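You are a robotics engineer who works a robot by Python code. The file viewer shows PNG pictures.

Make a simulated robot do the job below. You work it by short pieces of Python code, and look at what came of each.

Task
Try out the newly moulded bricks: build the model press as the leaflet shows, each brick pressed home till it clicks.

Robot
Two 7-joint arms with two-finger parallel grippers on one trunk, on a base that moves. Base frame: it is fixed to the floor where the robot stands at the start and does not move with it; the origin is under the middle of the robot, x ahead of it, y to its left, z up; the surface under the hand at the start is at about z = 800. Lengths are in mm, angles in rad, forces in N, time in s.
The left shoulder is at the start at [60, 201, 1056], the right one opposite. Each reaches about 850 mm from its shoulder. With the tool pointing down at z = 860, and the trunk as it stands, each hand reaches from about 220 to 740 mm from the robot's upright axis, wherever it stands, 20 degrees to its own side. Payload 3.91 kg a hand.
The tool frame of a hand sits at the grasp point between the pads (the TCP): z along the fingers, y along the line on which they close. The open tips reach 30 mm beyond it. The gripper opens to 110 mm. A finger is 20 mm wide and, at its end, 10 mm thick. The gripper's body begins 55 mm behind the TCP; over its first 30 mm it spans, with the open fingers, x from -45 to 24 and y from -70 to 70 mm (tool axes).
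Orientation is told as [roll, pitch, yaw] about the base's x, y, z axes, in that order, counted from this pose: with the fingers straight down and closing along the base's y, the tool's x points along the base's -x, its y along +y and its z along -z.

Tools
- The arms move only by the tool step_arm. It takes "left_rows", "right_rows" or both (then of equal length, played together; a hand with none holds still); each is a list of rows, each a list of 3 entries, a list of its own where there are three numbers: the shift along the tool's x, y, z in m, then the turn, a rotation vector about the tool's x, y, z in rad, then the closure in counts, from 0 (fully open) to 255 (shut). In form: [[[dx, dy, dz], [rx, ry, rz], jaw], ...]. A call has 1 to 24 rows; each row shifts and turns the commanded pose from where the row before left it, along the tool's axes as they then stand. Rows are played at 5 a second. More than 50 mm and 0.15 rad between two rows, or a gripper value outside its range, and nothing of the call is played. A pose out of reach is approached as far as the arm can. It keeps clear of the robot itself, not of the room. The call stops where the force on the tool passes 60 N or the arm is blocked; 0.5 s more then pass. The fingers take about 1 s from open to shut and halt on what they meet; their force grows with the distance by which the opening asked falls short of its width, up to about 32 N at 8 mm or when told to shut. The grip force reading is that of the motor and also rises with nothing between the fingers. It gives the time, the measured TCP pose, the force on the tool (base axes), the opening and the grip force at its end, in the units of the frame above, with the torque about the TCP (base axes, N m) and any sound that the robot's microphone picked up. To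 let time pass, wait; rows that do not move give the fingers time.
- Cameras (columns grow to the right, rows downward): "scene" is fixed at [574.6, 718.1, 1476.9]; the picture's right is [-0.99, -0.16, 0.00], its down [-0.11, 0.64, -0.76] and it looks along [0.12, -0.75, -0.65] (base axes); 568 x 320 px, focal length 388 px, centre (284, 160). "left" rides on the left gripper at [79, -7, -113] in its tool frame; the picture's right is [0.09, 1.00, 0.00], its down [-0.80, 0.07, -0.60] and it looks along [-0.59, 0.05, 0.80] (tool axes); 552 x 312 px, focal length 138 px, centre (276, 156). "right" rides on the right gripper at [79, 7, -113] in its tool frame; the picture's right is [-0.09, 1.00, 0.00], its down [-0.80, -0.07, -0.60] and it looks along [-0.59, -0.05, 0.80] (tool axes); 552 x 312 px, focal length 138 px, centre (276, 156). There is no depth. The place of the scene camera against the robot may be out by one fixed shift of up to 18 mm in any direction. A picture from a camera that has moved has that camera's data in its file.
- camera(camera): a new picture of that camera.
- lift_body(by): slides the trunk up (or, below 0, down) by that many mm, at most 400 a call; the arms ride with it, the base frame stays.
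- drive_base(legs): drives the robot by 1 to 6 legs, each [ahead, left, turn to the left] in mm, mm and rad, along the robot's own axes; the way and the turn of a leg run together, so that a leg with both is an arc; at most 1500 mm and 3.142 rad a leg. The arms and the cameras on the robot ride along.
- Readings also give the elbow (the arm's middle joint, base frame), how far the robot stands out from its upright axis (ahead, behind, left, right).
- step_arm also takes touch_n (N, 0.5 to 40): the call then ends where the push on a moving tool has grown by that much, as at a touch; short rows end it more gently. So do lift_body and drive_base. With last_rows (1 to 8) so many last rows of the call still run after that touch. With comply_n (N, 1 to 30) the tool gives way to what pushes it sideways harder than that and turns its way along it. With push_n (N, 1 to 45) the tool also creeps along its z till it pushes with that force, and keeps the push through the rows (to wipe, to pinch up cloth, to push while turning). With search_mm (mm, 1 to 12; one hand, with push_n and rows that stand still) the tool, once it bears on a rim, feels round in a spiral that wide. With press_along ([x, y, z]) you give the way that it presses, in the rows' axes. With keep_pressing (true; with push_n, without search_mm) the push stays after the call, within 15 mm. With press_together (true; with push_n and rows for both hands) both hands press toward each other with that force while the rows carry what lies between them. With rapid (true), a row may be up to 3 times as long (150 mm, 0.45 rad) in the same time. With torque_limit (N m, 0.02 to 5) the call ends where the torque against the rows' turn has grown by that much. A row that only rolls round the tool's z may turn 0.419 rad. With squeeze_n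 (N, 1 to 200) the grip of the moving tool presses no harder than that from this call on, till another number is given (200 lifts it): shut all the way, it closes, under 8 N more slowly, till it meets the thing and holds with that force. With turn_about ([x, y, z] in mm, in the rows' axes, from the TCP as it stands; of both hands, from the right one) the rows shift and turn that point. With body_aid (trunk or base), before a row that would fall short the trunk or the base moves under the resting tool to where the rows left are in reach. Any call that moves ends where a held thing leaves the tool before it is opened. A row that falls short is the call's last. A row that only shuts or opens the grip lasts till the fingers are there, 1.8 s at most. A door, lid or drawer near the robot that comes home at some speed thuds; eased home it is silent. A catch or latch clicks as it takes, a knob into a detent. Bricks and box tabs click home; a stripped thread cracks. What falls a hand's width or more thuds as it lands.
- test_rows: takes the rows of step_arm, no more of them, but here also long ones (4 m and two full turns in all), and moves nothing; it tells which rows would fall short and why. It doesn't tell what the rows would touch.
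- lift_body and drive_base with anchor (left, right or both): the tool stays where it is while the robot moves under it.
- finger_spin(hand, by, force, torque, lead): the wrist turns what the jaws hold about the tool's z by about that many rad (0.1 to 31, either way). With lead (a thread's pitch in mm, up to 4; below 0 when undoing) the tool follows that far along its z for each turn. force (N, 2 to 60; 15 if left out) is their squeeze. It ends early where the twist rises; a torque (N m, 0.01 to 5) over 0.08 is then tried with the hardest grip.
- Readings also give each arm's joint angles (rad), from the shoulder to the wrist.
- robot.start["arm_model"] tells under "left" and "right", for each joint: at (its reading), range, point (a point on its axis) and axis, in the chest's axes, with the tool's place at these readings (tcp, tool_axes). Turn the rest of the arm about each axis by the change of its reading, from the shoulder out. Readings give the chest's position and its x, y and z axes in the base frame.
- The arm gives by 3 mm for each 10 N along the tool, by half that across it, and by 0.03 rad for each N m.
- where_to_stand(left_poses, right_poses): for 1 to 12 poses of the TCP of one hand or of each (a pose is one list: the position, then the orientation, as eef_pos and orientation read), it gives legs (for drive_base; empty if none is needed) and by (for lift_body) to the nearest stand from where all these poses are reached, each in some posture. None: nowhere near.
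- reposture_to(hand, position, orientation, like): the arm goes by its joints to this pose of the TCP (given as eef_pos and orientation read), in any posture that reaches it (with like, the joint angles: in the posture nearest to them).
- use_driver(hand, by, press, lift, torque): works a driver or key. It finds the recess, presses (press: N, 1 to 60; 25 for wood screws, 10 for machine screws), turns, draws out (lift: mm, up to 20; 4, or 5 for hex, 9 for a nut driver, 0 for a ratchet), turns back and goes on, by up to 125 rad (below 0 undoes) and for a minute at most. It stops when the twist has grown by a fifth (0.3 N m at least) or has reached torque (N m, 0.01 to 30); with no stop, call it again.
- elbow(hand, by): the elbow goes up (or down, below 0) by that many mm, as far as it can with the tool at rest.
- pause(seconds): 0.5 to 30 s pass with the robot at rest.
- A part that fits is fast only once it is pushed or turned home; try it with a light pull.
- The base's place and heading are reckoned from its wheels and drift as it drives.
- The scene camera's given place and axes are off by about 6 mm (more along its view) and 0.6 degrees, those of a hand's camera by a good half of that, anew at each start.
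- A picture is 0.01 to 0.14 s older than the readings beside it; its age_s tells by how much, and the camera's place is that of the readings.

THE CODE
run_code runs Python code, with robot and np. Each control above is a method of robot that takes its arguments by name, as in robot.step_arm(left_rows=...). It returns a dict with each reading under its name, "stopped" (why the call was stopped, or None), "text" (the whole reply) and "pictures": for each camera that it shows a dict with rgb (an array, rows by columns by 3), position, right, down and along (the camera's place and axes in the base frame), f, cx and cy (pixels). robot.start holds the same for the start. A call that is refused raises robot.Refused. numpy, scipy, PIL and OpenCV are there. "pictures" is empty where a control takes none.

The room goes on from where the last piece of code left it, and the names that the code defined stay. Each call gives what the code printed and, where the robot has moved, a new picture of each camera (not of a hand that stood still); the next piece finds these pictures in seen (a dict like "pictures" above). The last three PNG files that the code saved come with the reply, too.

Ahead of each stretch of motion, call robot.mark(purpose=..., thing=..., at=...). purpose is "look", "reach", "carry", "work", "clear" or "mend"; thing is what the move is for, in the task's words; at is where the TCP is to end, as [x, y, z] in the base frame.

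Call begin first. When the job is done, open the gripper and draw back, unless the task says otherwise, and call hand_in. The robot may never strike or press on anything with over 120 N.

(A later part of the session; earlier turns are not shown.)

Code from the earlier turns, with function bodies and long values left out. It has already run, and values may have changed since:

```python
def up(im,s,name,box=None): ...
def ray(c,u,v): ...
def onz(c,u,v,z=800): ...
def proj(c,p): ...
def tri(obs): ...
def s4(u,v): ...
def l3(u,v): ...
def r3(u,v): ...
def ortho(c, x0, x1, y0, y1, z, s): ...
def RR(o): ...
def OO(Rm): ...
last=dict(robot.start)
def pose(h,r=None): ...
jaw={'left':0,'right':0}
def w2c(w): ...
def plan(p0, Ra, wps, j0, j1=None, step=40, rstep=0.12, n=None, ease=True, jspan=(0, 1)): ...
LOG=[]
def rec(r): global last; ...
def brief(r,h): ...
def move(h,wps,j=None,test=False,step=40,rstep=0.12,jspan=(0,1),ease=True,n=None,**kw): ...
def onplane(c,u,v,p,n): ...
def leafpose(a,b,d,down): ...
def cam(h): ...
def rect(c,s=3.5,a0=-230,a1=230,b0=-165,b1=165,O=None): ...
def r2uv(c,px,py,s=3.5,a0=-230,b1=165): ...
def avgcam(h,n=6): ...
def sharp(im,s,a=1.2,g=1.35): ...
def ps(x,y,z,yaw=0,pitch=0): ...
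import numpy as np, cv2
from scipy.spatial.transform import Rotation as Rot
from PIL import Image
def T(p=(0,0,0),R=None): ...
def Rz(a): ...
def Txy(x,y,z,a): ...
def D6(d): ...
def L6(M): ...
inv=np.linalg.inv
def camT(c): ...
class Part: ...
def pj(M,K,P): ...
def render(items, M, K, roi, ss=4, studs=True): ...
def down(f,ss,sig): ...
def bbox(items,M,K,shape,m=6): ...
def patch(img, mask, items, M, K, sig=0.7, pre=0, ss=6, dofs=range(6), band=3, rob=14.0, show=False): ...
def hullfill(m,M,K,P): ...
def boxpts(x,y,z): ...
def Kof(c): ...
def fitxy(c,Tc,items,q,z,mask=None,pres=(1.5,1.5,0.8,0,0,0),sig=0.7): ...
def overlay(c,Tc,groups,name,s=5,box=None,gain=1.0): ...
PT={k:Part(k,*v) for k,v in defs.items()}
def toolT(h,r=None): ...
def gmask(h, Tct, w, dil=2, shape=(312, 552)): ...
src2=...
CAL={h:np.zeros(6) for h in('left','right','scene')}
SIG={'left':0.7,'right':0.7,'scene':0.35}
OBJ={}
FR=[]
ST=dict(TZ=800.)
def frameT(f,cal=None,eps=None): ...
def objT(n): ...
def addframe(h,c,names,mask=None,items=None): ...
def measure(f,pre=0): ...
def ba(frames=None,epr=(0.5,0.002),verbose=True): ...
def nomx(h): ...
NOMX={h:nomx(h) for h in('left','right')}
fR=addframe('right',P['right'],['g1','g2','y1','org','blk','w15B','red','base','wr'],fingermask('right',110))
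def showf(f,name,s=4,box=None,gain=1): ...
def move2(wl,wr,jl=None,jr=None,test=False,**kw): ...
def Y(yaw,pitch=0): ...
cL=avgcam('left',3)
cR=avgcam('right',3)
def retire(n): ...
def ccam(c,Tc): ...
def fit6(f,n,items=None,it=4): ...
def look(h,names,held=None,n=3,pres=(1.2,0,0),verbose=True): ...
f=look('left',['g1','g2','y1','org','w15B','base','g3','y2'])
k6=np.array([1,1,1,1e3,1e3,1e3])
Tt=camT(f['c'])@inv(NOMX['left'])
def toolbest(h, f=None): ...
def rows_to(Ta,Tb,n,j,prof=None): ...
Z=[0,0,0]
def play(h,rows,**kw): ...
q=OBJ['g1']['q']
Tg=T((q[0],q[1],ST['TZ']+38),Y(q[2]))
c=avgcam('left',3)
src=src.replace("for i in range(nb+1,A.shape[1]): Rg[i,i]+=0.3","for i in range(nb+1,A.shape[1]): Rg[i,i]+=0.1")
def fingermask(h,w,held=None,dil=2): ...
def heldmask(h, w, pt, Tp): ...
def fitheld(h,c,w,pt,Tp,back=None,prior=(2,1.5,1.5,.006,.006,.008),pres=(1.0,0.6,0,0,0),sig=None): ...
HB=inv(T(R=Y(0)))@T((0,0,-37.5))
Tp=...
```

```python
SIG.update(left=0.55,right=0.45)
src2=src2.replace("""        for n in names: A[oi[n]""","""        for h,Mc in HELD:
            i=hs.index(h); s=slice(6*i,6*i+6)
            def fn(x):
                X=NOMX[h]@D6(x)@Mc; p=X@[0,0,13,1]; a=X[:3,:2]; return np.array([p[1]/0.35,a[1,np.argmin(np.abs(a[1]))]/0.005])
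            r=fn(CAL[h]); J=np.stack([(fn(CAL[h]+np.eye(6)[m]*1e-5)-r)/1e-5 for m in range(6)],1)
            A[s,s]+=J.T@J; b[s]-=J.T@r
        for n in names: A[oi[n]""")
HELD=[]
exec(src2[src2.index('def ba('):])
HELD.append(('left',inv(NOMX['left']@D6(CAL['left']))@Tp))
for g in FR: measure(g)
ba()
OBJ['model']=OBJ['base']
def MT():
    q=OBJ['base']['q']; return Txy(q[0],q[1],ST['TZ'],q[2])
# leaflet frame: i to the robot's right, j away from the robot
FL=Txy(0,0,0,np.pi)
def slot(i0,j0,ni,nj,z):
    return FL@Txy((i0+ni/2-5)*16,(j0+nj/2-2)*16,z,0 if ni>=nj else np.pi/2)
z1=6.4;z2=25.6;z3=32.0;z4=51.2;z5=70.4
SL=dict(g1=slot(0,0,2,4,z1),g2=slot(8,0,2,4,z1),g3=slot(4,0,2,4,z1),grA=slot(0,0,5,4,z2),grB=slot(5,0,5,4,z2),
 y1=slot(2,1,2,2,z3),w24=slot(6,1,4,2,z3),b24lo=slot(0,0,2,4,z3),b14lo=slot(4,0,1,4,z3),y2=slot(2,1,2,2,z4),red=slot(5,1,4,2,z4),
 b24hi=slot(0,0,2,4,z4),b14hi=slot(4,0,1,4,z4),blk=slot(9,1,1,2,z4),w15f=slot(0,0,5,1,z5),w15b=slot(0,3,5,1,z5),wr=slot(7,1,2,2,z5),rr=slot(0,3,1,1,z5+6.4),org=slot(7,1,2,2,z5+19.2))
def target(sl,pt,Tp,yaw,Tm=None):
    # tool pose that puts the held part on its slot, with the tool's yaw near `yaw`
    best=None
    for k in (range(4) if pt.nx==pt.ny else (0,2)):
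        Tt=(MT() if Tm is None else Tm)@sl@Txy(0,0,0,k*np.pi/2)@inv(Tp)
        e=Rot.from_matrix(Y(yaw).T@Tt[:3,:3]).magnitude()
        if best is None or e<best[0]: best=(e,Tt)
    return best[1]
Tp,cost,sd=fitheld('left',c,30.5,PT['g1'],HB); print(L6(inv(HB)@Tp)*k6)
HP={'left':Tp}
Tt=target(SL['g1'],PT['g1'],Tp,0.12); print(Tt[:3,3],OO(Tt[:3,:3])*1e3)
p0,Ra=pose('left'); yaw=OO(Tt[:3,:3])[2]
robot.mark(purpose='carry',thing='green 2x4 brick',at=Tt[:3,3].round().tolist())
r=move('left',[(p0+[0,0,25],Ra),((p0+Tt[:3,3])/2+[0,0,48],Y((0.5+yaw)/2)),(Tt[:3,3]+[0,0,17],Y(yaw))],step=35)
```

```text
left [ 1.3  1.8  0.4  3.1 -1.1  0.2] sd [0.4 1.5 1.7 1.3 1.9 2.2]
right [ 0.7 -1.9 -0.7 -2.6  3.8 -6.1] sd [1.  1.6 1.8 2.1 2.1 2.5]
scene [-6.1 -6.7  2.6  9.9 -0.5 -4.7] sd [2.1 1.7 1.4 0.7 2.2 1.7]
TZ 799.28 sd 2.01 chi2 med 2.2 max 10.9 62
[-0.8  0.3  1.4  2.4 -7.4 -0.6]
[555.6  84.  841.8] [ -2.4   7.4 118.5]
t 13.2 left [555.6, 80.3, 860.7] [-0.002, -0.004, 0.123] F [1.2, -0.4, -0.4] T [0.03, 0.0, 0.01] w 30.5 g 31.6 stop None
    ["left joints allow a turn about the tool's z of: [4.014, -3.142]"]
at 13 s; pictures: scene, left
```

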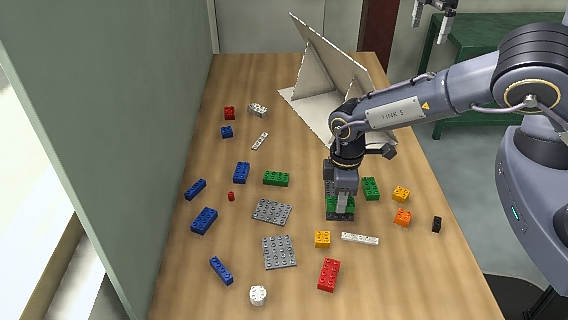

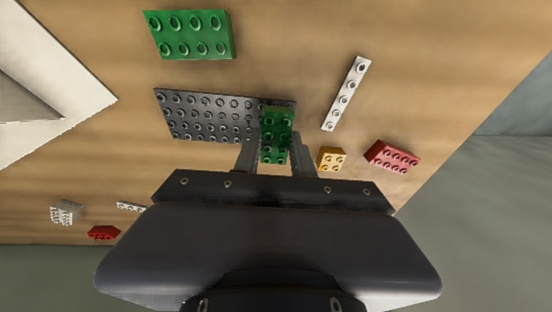

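```python
def rel(h,f,pt,sl,name='l.png',refit=True,box=(160,60,360,190),s=8,prior=(1,.5,1,.004,.008,.005)):
    Tct=NOMX[h]@D6(CAL[h]); c=f['c']
    Mm=inv(frameT(f))@MT(); items=f['items']['base']
    # local refit of the model in this picture
    Wp=np.diag(1/np.array([1.5,1.5,0.6,.002,.002,.01])**2); M0=Mm.copy()
    for pre in (0,0,0):
        o=patch(c['rgb'],f['mask'],items,Mm,Kof(c),sig=SIG[h],pre=pre,ss=6)
        Mm=Mm@D6(np.linalg.solve(o[0]+Wp,o[1]-Wp@L6(inv(M0)@Mm)))
    print('model refit',L6(inv(M0)@Mm)*k6,round(o[2],2))
    if refit:
        Tp,cost,sd=fitheld(h,c,f['w'],pt,HP[h],back=(items,Mm),prior=prior,pres=(0.6,0,0,0))
        print('held change',L6(inv(HP[h])@Tp)*k6,round(cost,2),'sd',sd*k6); HP[h]=Tp
    Tm=Tct@Mm   # model in tool frame
    best=None
    for k in (range(4) if pt.nx==pt.ny else (0,2)):
        S_=Tm@sl@Txy(0,0,0,k*np.pi/2); e=L6(inv(S_)@HP[h])
        if best is None or abs(e[5])<abs(best[0][5]): best=(e,S_)
    print('held part relative to its slot',best[0]*k6)
    a=overlay(c,Tct,[(items,Tm)],None,s,box,1.2); b=overlay(c,Tct,[([(pt,np.eye(4))],HP[h])],None,s,box,1.2)
    hm=render([(pt,np.eye(4))],inv(Tct)@HP[h],Kof(c),box,s)>0; hm=cv2.dilate(hm.astype(np.uint8),np.ones((3,3),np.uint8))>0
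    keep=cv2.resize(f['mask'][box[1]:box[3],box[0]:box[2]].astype(np.uint8),None,fx=s,fy=s,interpolation=cv2.INTER_NEAREST)>0
    a[hm|~keep]=b[hm|~keep]; Image.fromarray(a).save(name)
    return best[1]
f=look('left',['base','g2','w15B','y2','red'],held=(PT['g1'],HP['left']))
Ssl=rel('left',f,PT['g1'],SL['g1'])
print(OBJ['base']['q'].round(3).tolist())
```

```text
left [ 1.4  2.6  1.1  3.  -2.4  0.3] sd [0.4 1.5 1.7 1.2 1.5 1.9]
right [ 1.5 -1.7 -0.5 -2.7  3.3 -5.4] sd [0.9 1.5 1.8 2.  2.1 2.3]
scene [-7.3 -6.6  2.3  9.9  0.2 -4.1] sd [1.9 1.7 1.4 0.7 1.8 1.4]
TZ 799.28 sd 2.01 chi2 med 2.3 max 10.8 67
eps [-0.8  0.3  0.6 -0.6 -2.1 -1.7] {'base': 0.74, 'g2': 0.52, 'w15B': 0.96, 'y2': 0.45, 'red': 0.75}
model refit [ 0.   0.3  0.1  1.8 -0.2  4.4] 0.71
held change [ 0.9  0.  -0.6 -0.6  5.4 -1.1] 0.47 sd [0.3 0.1 0.4 3.7 5.1 2.6]
held part relative to its slot [ 1.6 -4.9 16.9 -0.8 -7.2  1.3]
[562.459, 21.022, 1.688]
at 13 s; pictures: l.png
```

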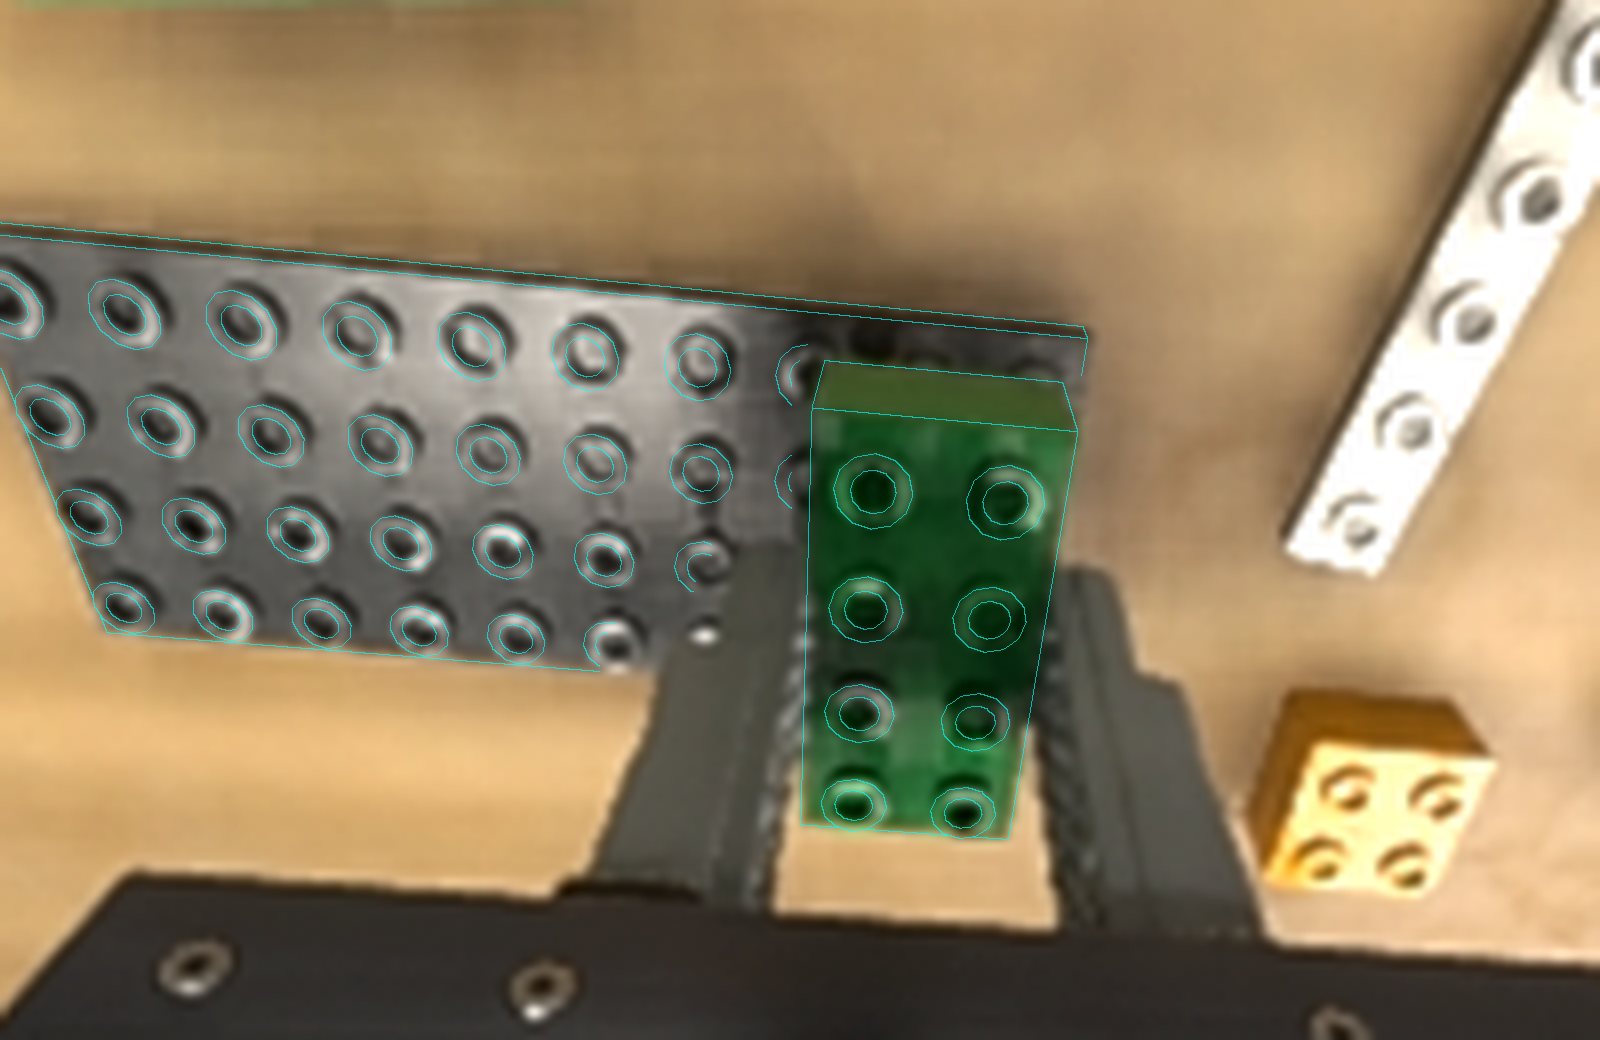

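```python
def approach(h,Ssl,hgt,n=2,kr=0.7):
    D=Ssl@T((0,0,hgt))@inv(HP[h])
    d=L6(D); Rn=Rot.from_rotvec(d[3:]*[kr,kr,1]).as_matrix()
    pb=HP[h][:3,3]; goal=(Ssl@T((0,0,hgt)))[:3,3]
    D=T(goal-Rn@pb,Rn)
    return play(h,rows_to(np.eye(4),D,n,jaw[h]))
r=approach('left',Ssl,7)
f=look('left',['base','g2','w15B','y2','red'],held=(PT['g1'],HP['left']))
Ssl=rel('left',f,PT['g1'],SL['g1'])
print(last['chest position'])
```

```text
t 14.0 left [553.6, 84.6, 851.3] [0.0, 0.008, 0.114] F [-0.8, 0.2, -0.2] T [0.0, 0.01, -0.02] w 30.5 g 31.7 stop None
    ["left joints allow a turn about the tool's z of: [4.014, -3.142]"]
left [ 1.4  2.8  1.4  2.5 -2.9  0.9] sd [0.4 1.4 1.7 1.1 1.4 1.8]
right [ 1.8 -1.7 -0.7 -2.7  2.7 -4.8] sd [0.9 1.5 1.7 2.  2.  2.2]
scene [-7.9 -6.9  2.3  9.7  0.9 -3.4] sd [1.9 1.7 1.4 0.7 1.7 1.3]
TZ 799.42 sd 2.01 chi2 med 2.2 max 10.9 72
eps [-0.1  0.   0.8 -1.5  0.6 -0.6] {'base': 0.64, 'g2': 0.36, 'w15B': 0.56, 'y2': 0.35, 'red': 0.55}
model refit [-0.3 -0.1 -0.1  2.2  0.3  1.9] 0.63
held change [ 0.5  0.  -0.3 -0.5  1.7 -1.3] 0.41 sd [0.3 0.1 0.4 3.7 4.8 2.5]
held part relative to its slot [ 0.2  0.6  7.5  0.9  3.  -5.3]
[2.4, -1.0, 1056.4]
at 14 s; pictures: scene, left, l.png
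```

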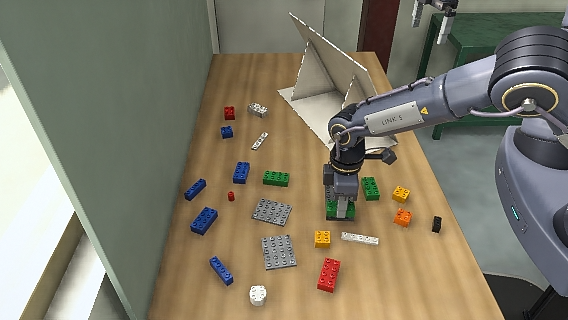

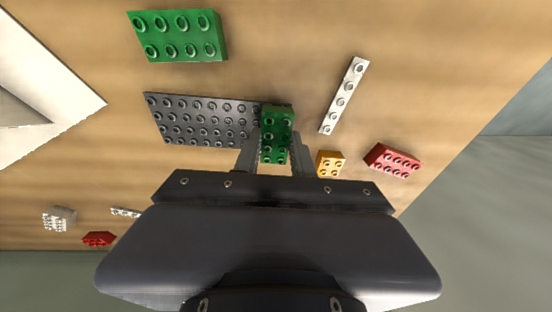

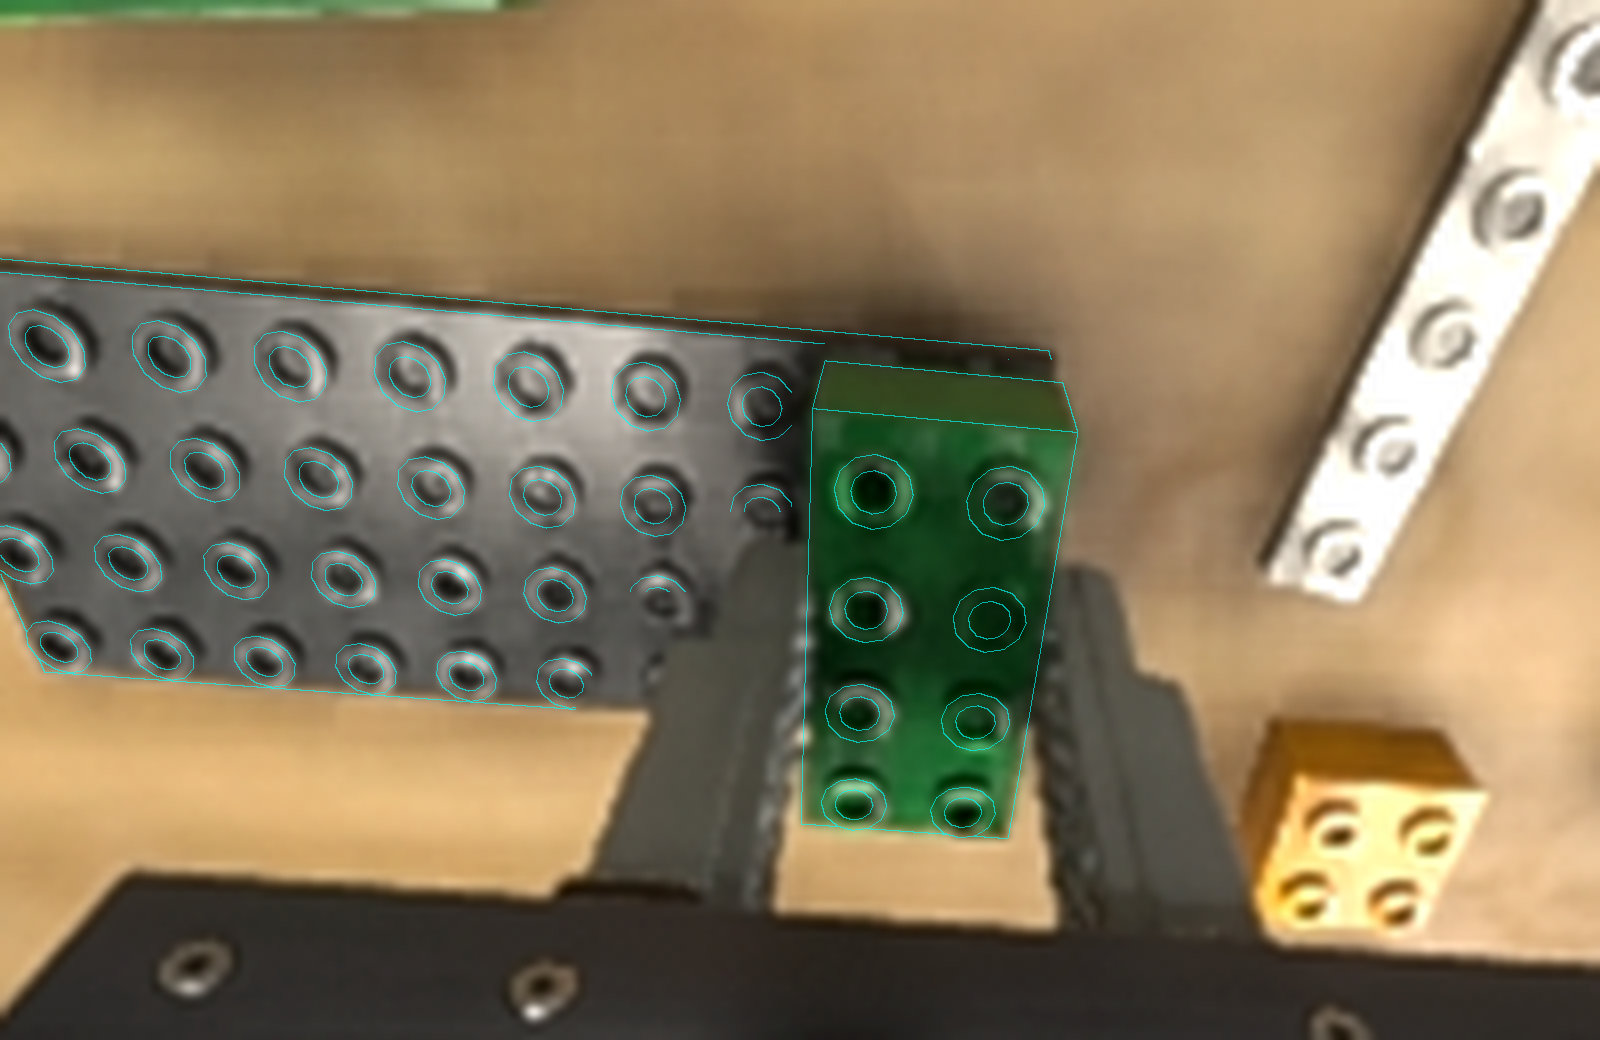

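```python
robot.mark(purpose='work',thing='green 2x4 brick',at=(toolT('left')[:3,3]-[0,0,7.5]).round().tolist())
r=play('left',[[Z,Z,255]]*3,push_n=30,search_mm=2)
print(r['text'])
```

```text
t 31.3 left [555.5, 82.6, 847.4] [0.002, 0.001, 0.1] F [1.6, 1.6, 5.4] T [-0.03, 0.07, 0.03] w 30.5 g 31.9 stop None
    ["left joints allow a turn about the tool's z of: [4.014, -3.142]", 'the left tool went since the first touch: [1.1, -2.4, 0.0]']
t: 31.3
left_eef_pos: [555.5, 82.6, 847.4]
left_orientation: [0.002, 0.001, 0.1]
left_contact_force: [1.6, 1.6, 5.4]
left_mean force: [-0.16, -0.05, 7.66]
left_wrist_torque: [-0.03, 0.07, 0.03]
left_width: 30.5
left_grasp_force: 31.9
left_joint angles: [-0.22, 1.014, 0.0, 1.349, -0.442, 0.908, 0.616]
left_elbow: [342.7, 204.3, 1243.1]
right_eef_pos: [366.3, -368.3, 1094.3]
right_orientation: [-0.005, -0.001, 0.495]
right_contact_force: [0.3, 0.5, -0.3]
right_mean force: [-0.06, 0.02, 0.06]
right_wrist_torque: [-0.03, 0.0, -0.01]
right_width: 110.1
right_grasp_force: 0.0
right_joint angles: [-0.606, 0.019, -0.848, 1.73, -0.34, 1.321, -0.667]
right_elbow: [64.5, -313.6, 1373.4]
left joints allow a turn about the tool's z of: [4.014, -3.142]
the left tool went since the first touch: [1.1, -2.4, 0.0]
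trunk travel left (down, up): [-500.0, 90.0]
robot x, y, heading: [-0.5, -5.1, -0.002]
stands out: [611.0, 287.0, 287.0, 434.0]
chest position: [2.2, -1.0, 1056.4]
chest axes: [[1.0, 0.0, -0.0017], [0.0, 1.0, 0.0006], [0.0017, -0.0006, 1.0]]
at 31 s; pictures: scene, left
```

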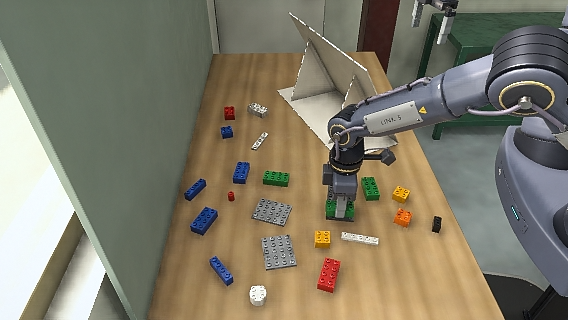

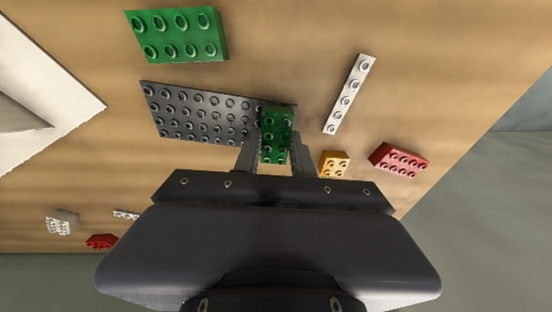

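```python
retire('base')
f=look('left',['base','g2','w15B','y2','red'],held=(PT['g1'],HP['left']),pres=(2,1.5,1,0,0))
Ssl=rel('left',f,PT['g1'],SL['g1'])
print(OBJ['base']['q'].round(3).tolist())
```

```text
left [ 1.4  3.2  1.8  2.2 -3.1  0.6] sd [0.4 1.4 1.7 1.  1.3 1.7]
right [ 2.2 -1.4 -0.6 -2.8  2.6 -4.7] sd [0.9 1.5 1.7 2.  2.  2.2]
scene [-8.4 -6.9  2.   9.6  1.  -3.3] sd [1.8 1.7 1.4 0.7 1.7 1.3]
TZ 799.57 sd 2.01 chi2 med 2.2 max 11.2 77
eps [-0.8 -0.3  1.1 -0.5 -1.1 -2.1] {'base': 1.1, 'g2': 0.4, 'w15B': 0.48, 'y2': 0.36, 'red': 0.58}
model refit [-0.4 -0.4 -0.4 -0.1 -0.1 -1.4] 1.09
held change [ 0.7  0.  -0.4  0.  -1.4  0.7] 0.47 sd [0.3 0.1 0.4 3.7 4.8 2.4]
held part relative to its slot [-2.6 -2.7  3.6  3.4 -2.6  8.3]
[565.224, 21.613, 1.661]
at 31 s; pictures: l.png
```

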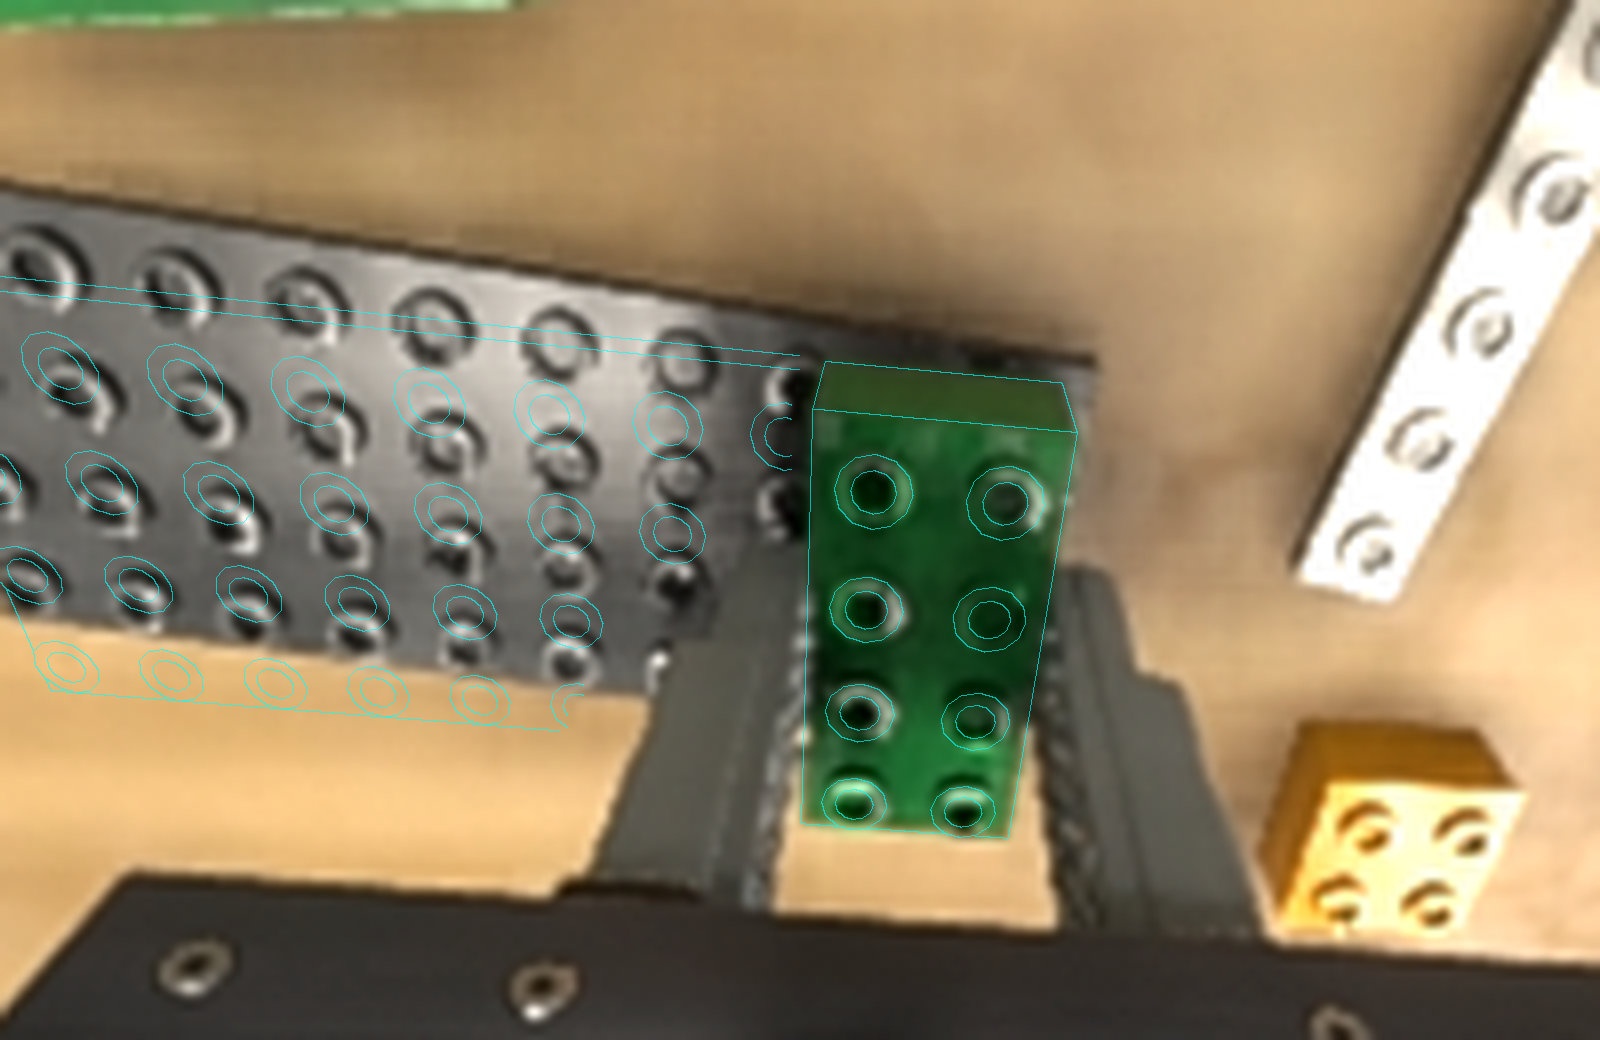

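```python
def multistart(f,n,starts,pres=(2.5,2,1.2,0.6,0,0)):
    out=[]
    for s in starts:
        q,sd,c=fitxy(f['c'],frameT(f),f['items'][n],s,ST['TZ'],mask=f['mask'],pres=pres,sig=SIG[f['h']])
        if c is not None: out.append((c,q))
    out.sort(key=lambda o:o[0]); print([(round(c,2),q.round(3).tolist()) for c,q in out[:4]]); return out[0][1]
OBJ['base']['q']=multistart(f,'base',[[555,22,1.62],[552,22,1.6],[558,22,1.64]])
for i in range(2): measure(f); ba(verbose=False)
ba()
Ssl=rel('left',f,PT['g1'],SL['g1'])
print(OBJ['base']['q'].round(3).tolist())
S4=avgcam('scene',4); up(S4['rgb'],14,'s.png',(305,165,385,235))
```

```text
[(0.8, [556.841, 20.649, 1.603]), (0.82, [556.742, 20.641, 1.605]), (0.93, [556.125, 20.769, 1.607])]
left [ 1.4  3.1  1.8  2.1 -3.2  0.5] sd [0.4 1.4 1.7 1.  1.3 1.7]
right [ 2.2 -1.4 -0.6 -2.8  2.5 -4.7] sd [0.9 1.5 1.7 2.  2.  2.2]
scene [-8.3 -7.   2.   9.6  0.9 -3.3] sd [1.8 1.7 1.4 0.7 1.7 1.3]
TZ 799.57 sd 2.01 chi2 med 2.1 max 11.2 77
model refit [-0.1 -0.1 -0.1  1.7  0.1 -0.8] 0.79
held change [ 0.   0.1 -0.1  0.8 -0.7 -2.5] 0.48 sd [0.3 0.1 0.4 3.7 4.7 2.4]
held part relative to its slot [ 2.5 -2.5  3.2  4.3 -5.2 64.5]
[556.847, 20.626, 1.602]
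frame diff 0.7964366930751173
at 31 s; pictures: l.png, s.png
```

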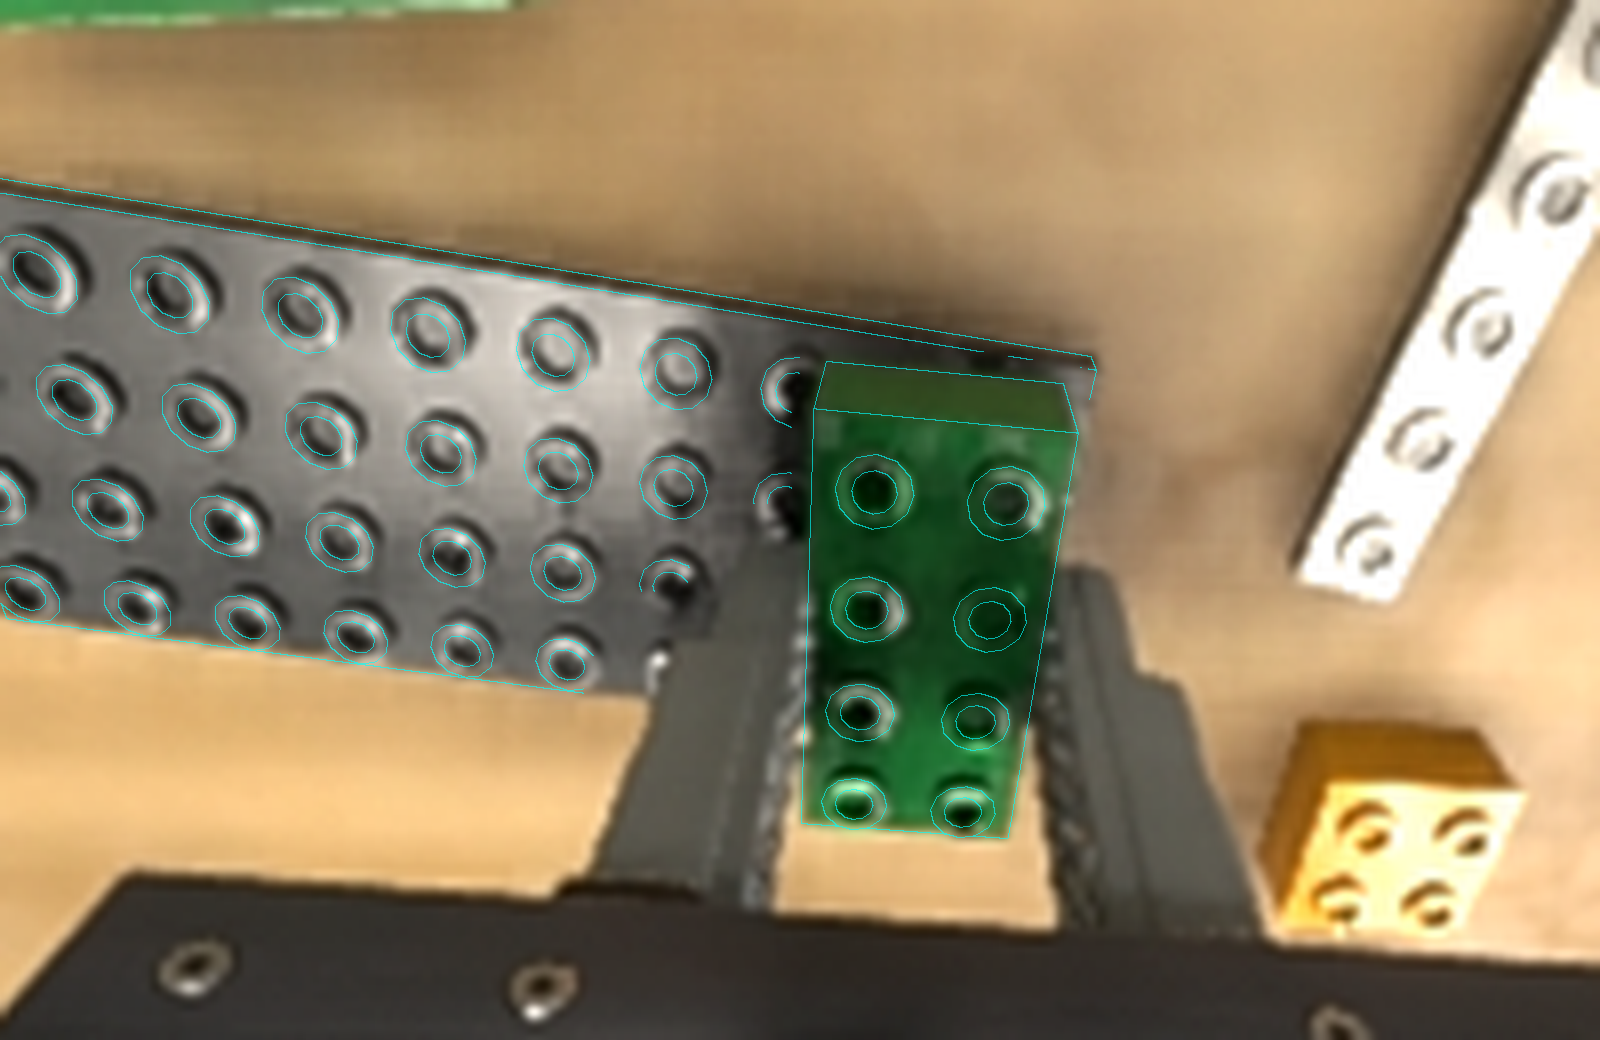

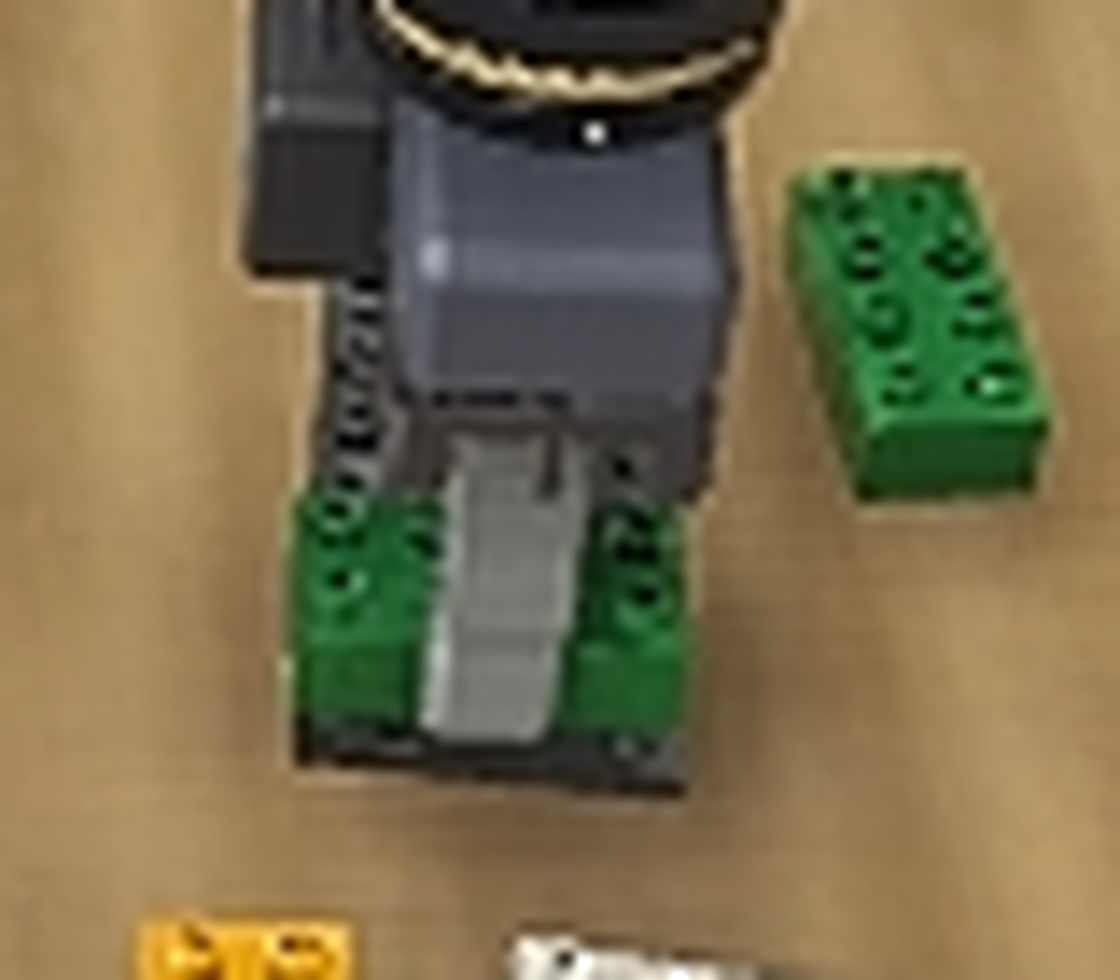

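```python
robot.mark(purpose='mend',thing='green 2x4 brick',at=(toolT('left')[:3,3]+[0,0,3]).round().tolist())
def corr(h,Ssl,hgt,kr=0.7):
    D=Ssl@T((0,0,hgt))@inv(HP[h])
    d=L6(D); Rn=Rot.from_rotvec(d[3:]*[kr,kr,1]).as_matrix()
    return T((Ssl@T((0,0,hgt)))[:3,3]-Rn@HP[h][:3,3],Rn)
D=corr('left',Ssl,7.5); U=T((0,0,-5.))
r=play('left',rows_to(np.eye(4),U,1,255)+rows_to(U,D,2,255))
f=look('left',['base','g2','w15B','y2','red'],held=(PT['g1'],HP['left']))
Ssl=rel('left',f,PT['g1'],SL['g1'])
print(OBJ['base']['q'].round(3).tolist())
```

```text
t 32.4 left [553.5, 85.2, 849.9] [-0.002, 0.01, 0.055] F [0.1, -0.4, 0.3] T [-0.02, -0.01, -0.02] w 30.5 g 31.6 stop None
    ["left joints allow a turn about the tool's z of: [3.84, -3.316]"]
left [ 1.4  3.3  1.9  1.9 -3.2  0.4] sd [0.4 1.4 1.7 1.  1.2 1.7]
right [ 2.4 -1.2 -0.6 -2.8  2.4 -4.6] sd [0.9 1.5 1.7 2.  2.  2.1]
scene [-8.6 -7.   2.   9.5  1.  -3.2] sd [1.8 1.7 1.4 0.7 1.6 1.3]
TZ 799.60 sd 2.00 chi2 med 2.3 max 11.3 82
eps [-0.5  0.1  0.1 -0.9 -0.4 -1.5] {'base': 0.64, 'g2': 0.36, 'w15B': 0.47, 'y2': 0.36, 'red': 0.52}
model refit [-0.1 -0.1 -0.2  1.8 -0.1 -1. ] 0.64
held change [ 0.2 -0.   0.1 -0.3  2.5  0.3] 0.44 sd [0.3 0.1 0.4 3.7 5.2 2.7]
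held part relative to its slot [-0.7 -1.   4.9  1.3  5.6 22.8]
[557.097, 20.757, 1.601]
at 32 s; pictures: scene, l.png
```

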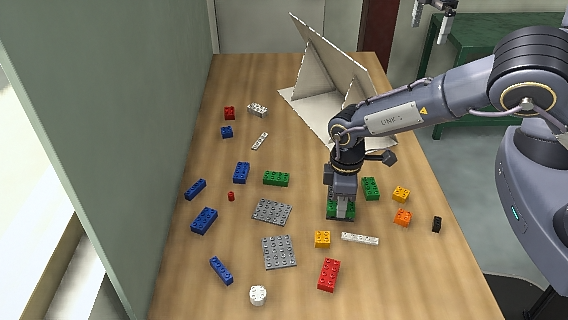

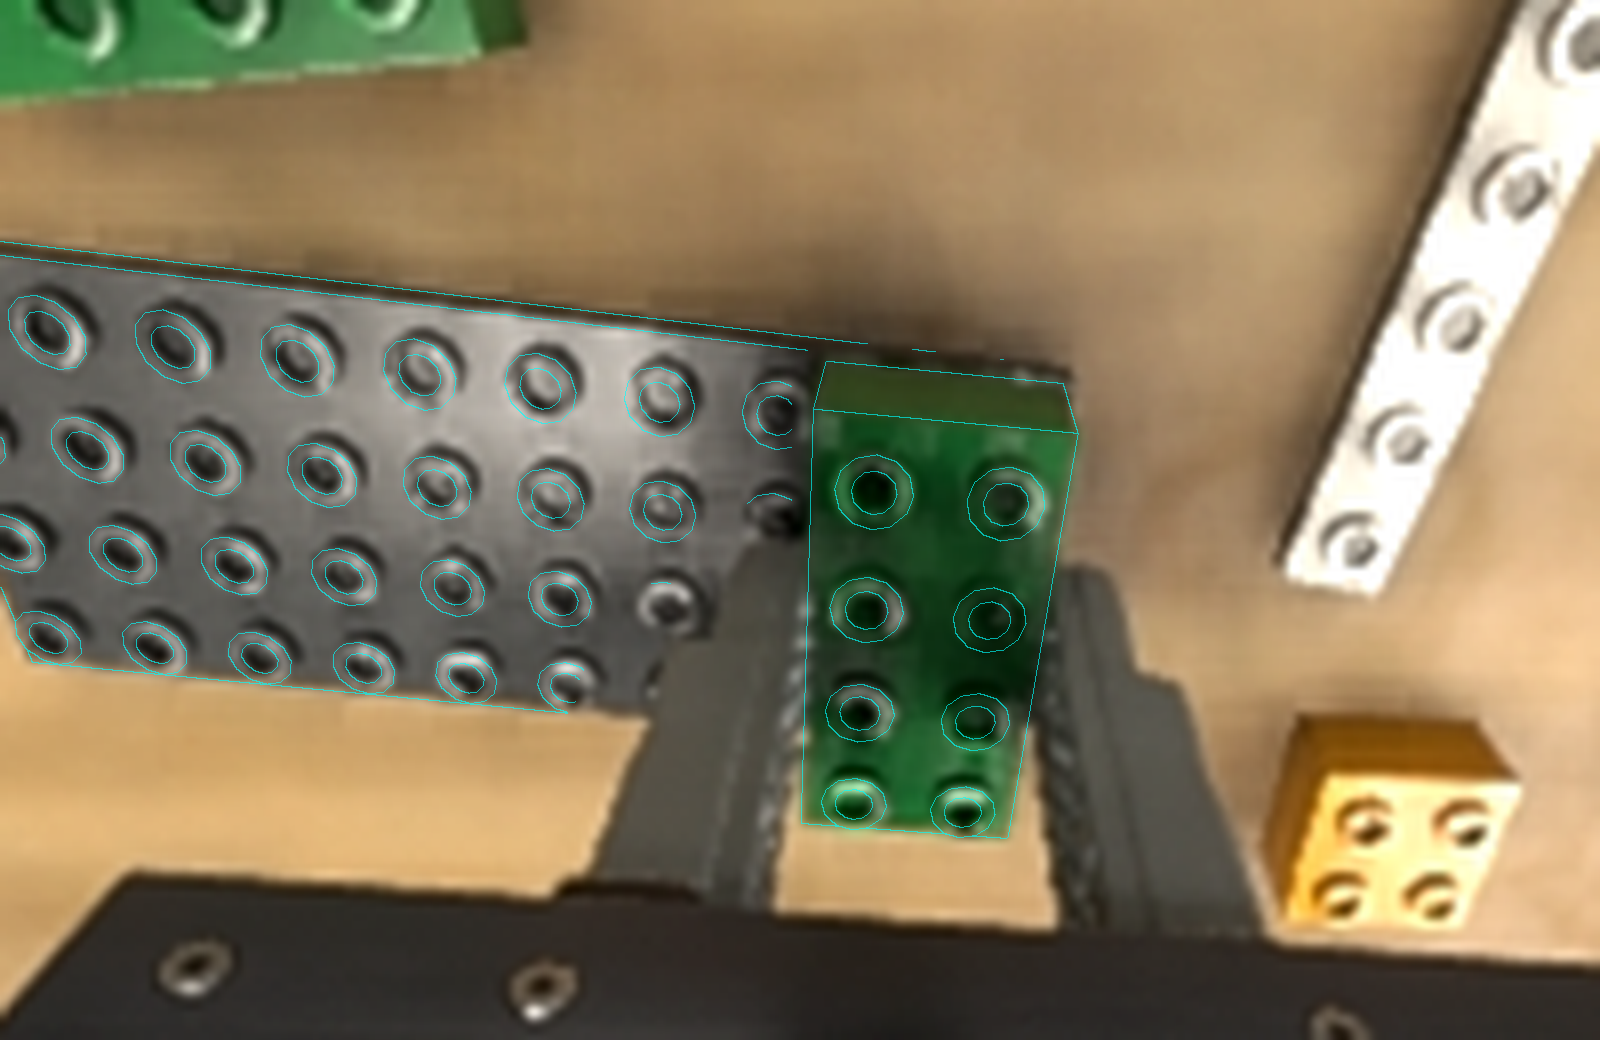

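```python
D=corr('left',Ssl@T((0.3,0,0)),4.9)
r=play('left',rows_to(np.eye(4),D,1,255))
f=look('left',['base','g2','w15B','y2','red'],held=(PT['g1'],HP['left']),pres=(0,0),verbose=False)
Ssl=rel('left',f,PT['g1'],SL['g1'])
```

```text
t 32.8 left [552.4, 85.6, 849.6] [-0.001, 0.008, 0.03] F [-0.5, -1.1, -0.5] T [-0.02, -0.01, 0.0] w 30.5 g 31.9 stop None
    ["left joints allow a turn about the tool's z of: [3.84, -3.316]"]
model refit [ 0.3 -0.1 -0.   1.2  0.9 -1.1] 0.68
held change [ 0.2 -0.1 -0.  -0.7 -0.6  1.5] 0.44 sd [0.3 0.1 0.4 3.7 4.9 2.5]
held part relative to its slot [-1.   0.7  4.7  0.5  7.2 -3.1]
at 33 s; pictures: scene, l.png
```

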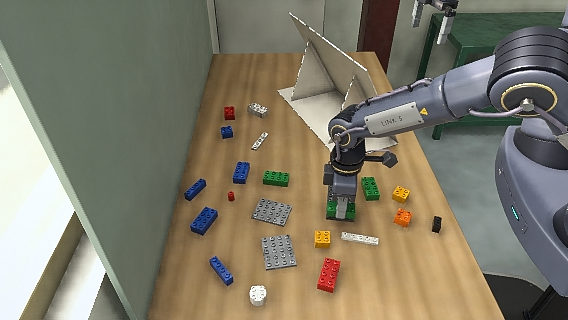

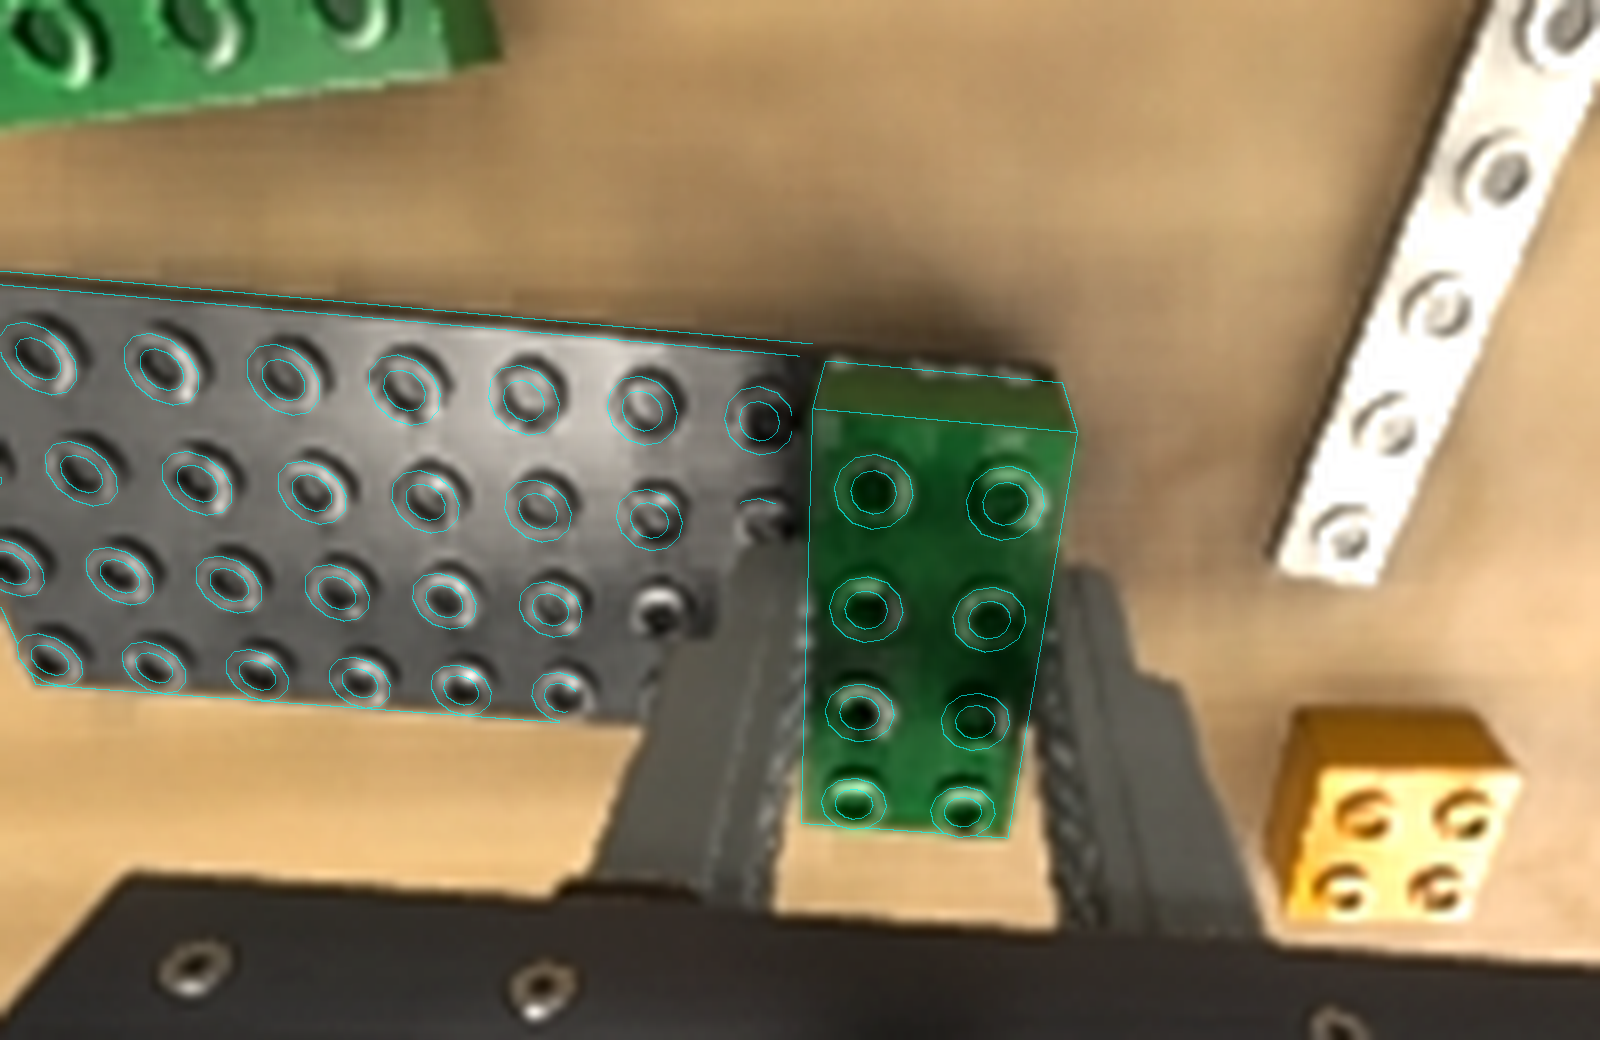

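```python
for g in FR:
    if 'tool' in g:
        Tt=camT(g['c'])@D6(g['eps'])@inv(NOMX['left']); Tc=camT(g['c'])@inv(NOMX['left']); Tr=g['tool']
        print('BA',Tt[:3,3],OO(Tt[:3,:3])*1e3,' camdata',Tc[:3,3],OO(Tc[:3,:3])*1e3,' read',Tr[:3,3],OO(Tr[:3,:3])*1e3)
print(L6(D)*k6)
print(last['text'])
```

```text
BA [435.9 235.8 871.1] [  0.7   7.1 499.9]  camdata [435.9 235.4 871.3] [ -2.1   6.  500.7]  read [435.2 236.  871. ] [ -2.   6. 502.]
BA [555.9  80.  859.8] [ -1.5  -2.9 123.7]  camdata [555.6  80.5 859.7] [  0.3  -2.6 124.4]  read [555.6  80.3 860.7] [ -2.  -4. 123.]
BA [554.6  85.  850.5] [  0.1   5.9 115.6]  camdata [554.2  84.5 850.7] [ -0.9   7.  115.3]  read [553.6  84.6 851.3] [  0.   8. 114.]
BA [556.2  81.7 846.6] [ 2.4 -1.1 99.2]  camdata [555.7  82.3 847.6] [ 4.2 -0.2 98.5]  read [555.5  82.6 847.4] [  2.   1. 100.]
BA [553.4  83.3 848.1] [-0.   7.4 56.7]  camdata [553.1  83.6 848. ] [ 0.9  8.4 55.8]  read [553.5  85.2 849.9] [-2. 10. 55.]
BA [553.1  85.5 848.1] [-1.5  9.  29.9]  camdata [553.1  86.2 848.2] [-0.2  8.7 29.2]  read [552.4  85.6 849.6] [-1.  8. 30.]
[-0.8  1.1 -0.   1.  -3.9 22.8]
t: 32.8
left_eef_pos: [552.4, 85.6, 849.6]
left_orientation: [-0.001, 0.008, 0.03]
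left_contact_force: [-0.5, -1.1, -0.5]
left_wrist_torque: [-0.02, -0.01, 0.0]
left_width: 30.5
left_grasp_force: 31.9
left_joint angles: [-0.206, 1.004, 0.016, 1.361, -0.452, 0.913, 0.55]
left_elbow: [339.8, 210.7, 1246.7]
right_eef_pos: [366.3, -368.3, 1094.2]
right_orientation: [-0.005, -0.001, 0.495]
right_contact_force: [-0.7, 0.4, 0.5]
right_wrist_torque: [-0.01, 0.01, 0.02]
right_width: 110.1
right_grasp_force: 0.0
right_joint angles: [-0.606, 0.017, -0.848, 1.73, -0.34, 1.321, -0.667]
right_elbow: [64.5, -313.6, 1373.4]
left joints allow a turn about the tool's z of: [3.84, -3.316]
trunk travel left (down, up): [-500.0, 90.0]
robot x, y, heading: [-0.6, -5.1, -0.002]
stands out: [610.0, 287.0, 287.0, 434.0]
chest position: [2.4, -1.0, 1056.4]
chest axes: [[1.0, 0.0, -0.0019], [0.0, 1.0, 0.0006], [0.0019, -0.0006, 1.0]]
at 33 s; pictures: none, as the robot has not moved
```

```python
robot.mark(purpose='work',thing='green 2x4 brick',at=(toolT('left')[:3,3]-[0,0,5]).round().tolist())
r=play('left',[[[-0.0009,-0.0005,0],[0,-0.003,0],255]]+[[Z,Z,255]]*5,push_n=30)
print(r.get('left_mean force'))
f=look('left',['base','g2','w15B','y2','red'],held=(PT['g1'],HP['left']),pres=(0,),verbose=False)
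Ssl=rel('left',f,PT['g1'],SL['g1'],prior=(1,.5,2,.004,.02,.005))
```

```text
t 34.2 left [553.1, 84.1, 847.2] [0.002, -0.002, 0.031] F [-4.4, 2.3, 30.5] T [0.23, 0.27, 0.02] w 30.5 g 32.3 stop None
    ["left joints allow a turn about the tool's z of: [3.84, -3.316]"]
[-4.8, 1.37, 26.12]
model refit [-0.2 -0.1 -0.1  2.2  0.3 -3.4] 0.62
held change [ 0.2  0.1 -0.1 -0.  -1.8  1.2] 0.44 sd [0.3 0.1 0.4 3.7 6.2 2.6]
held part relative to its slot [-0.2 -0.   3.2  5.  -5.2  1.4]
at 34 s; pictures: scene, l.png
```

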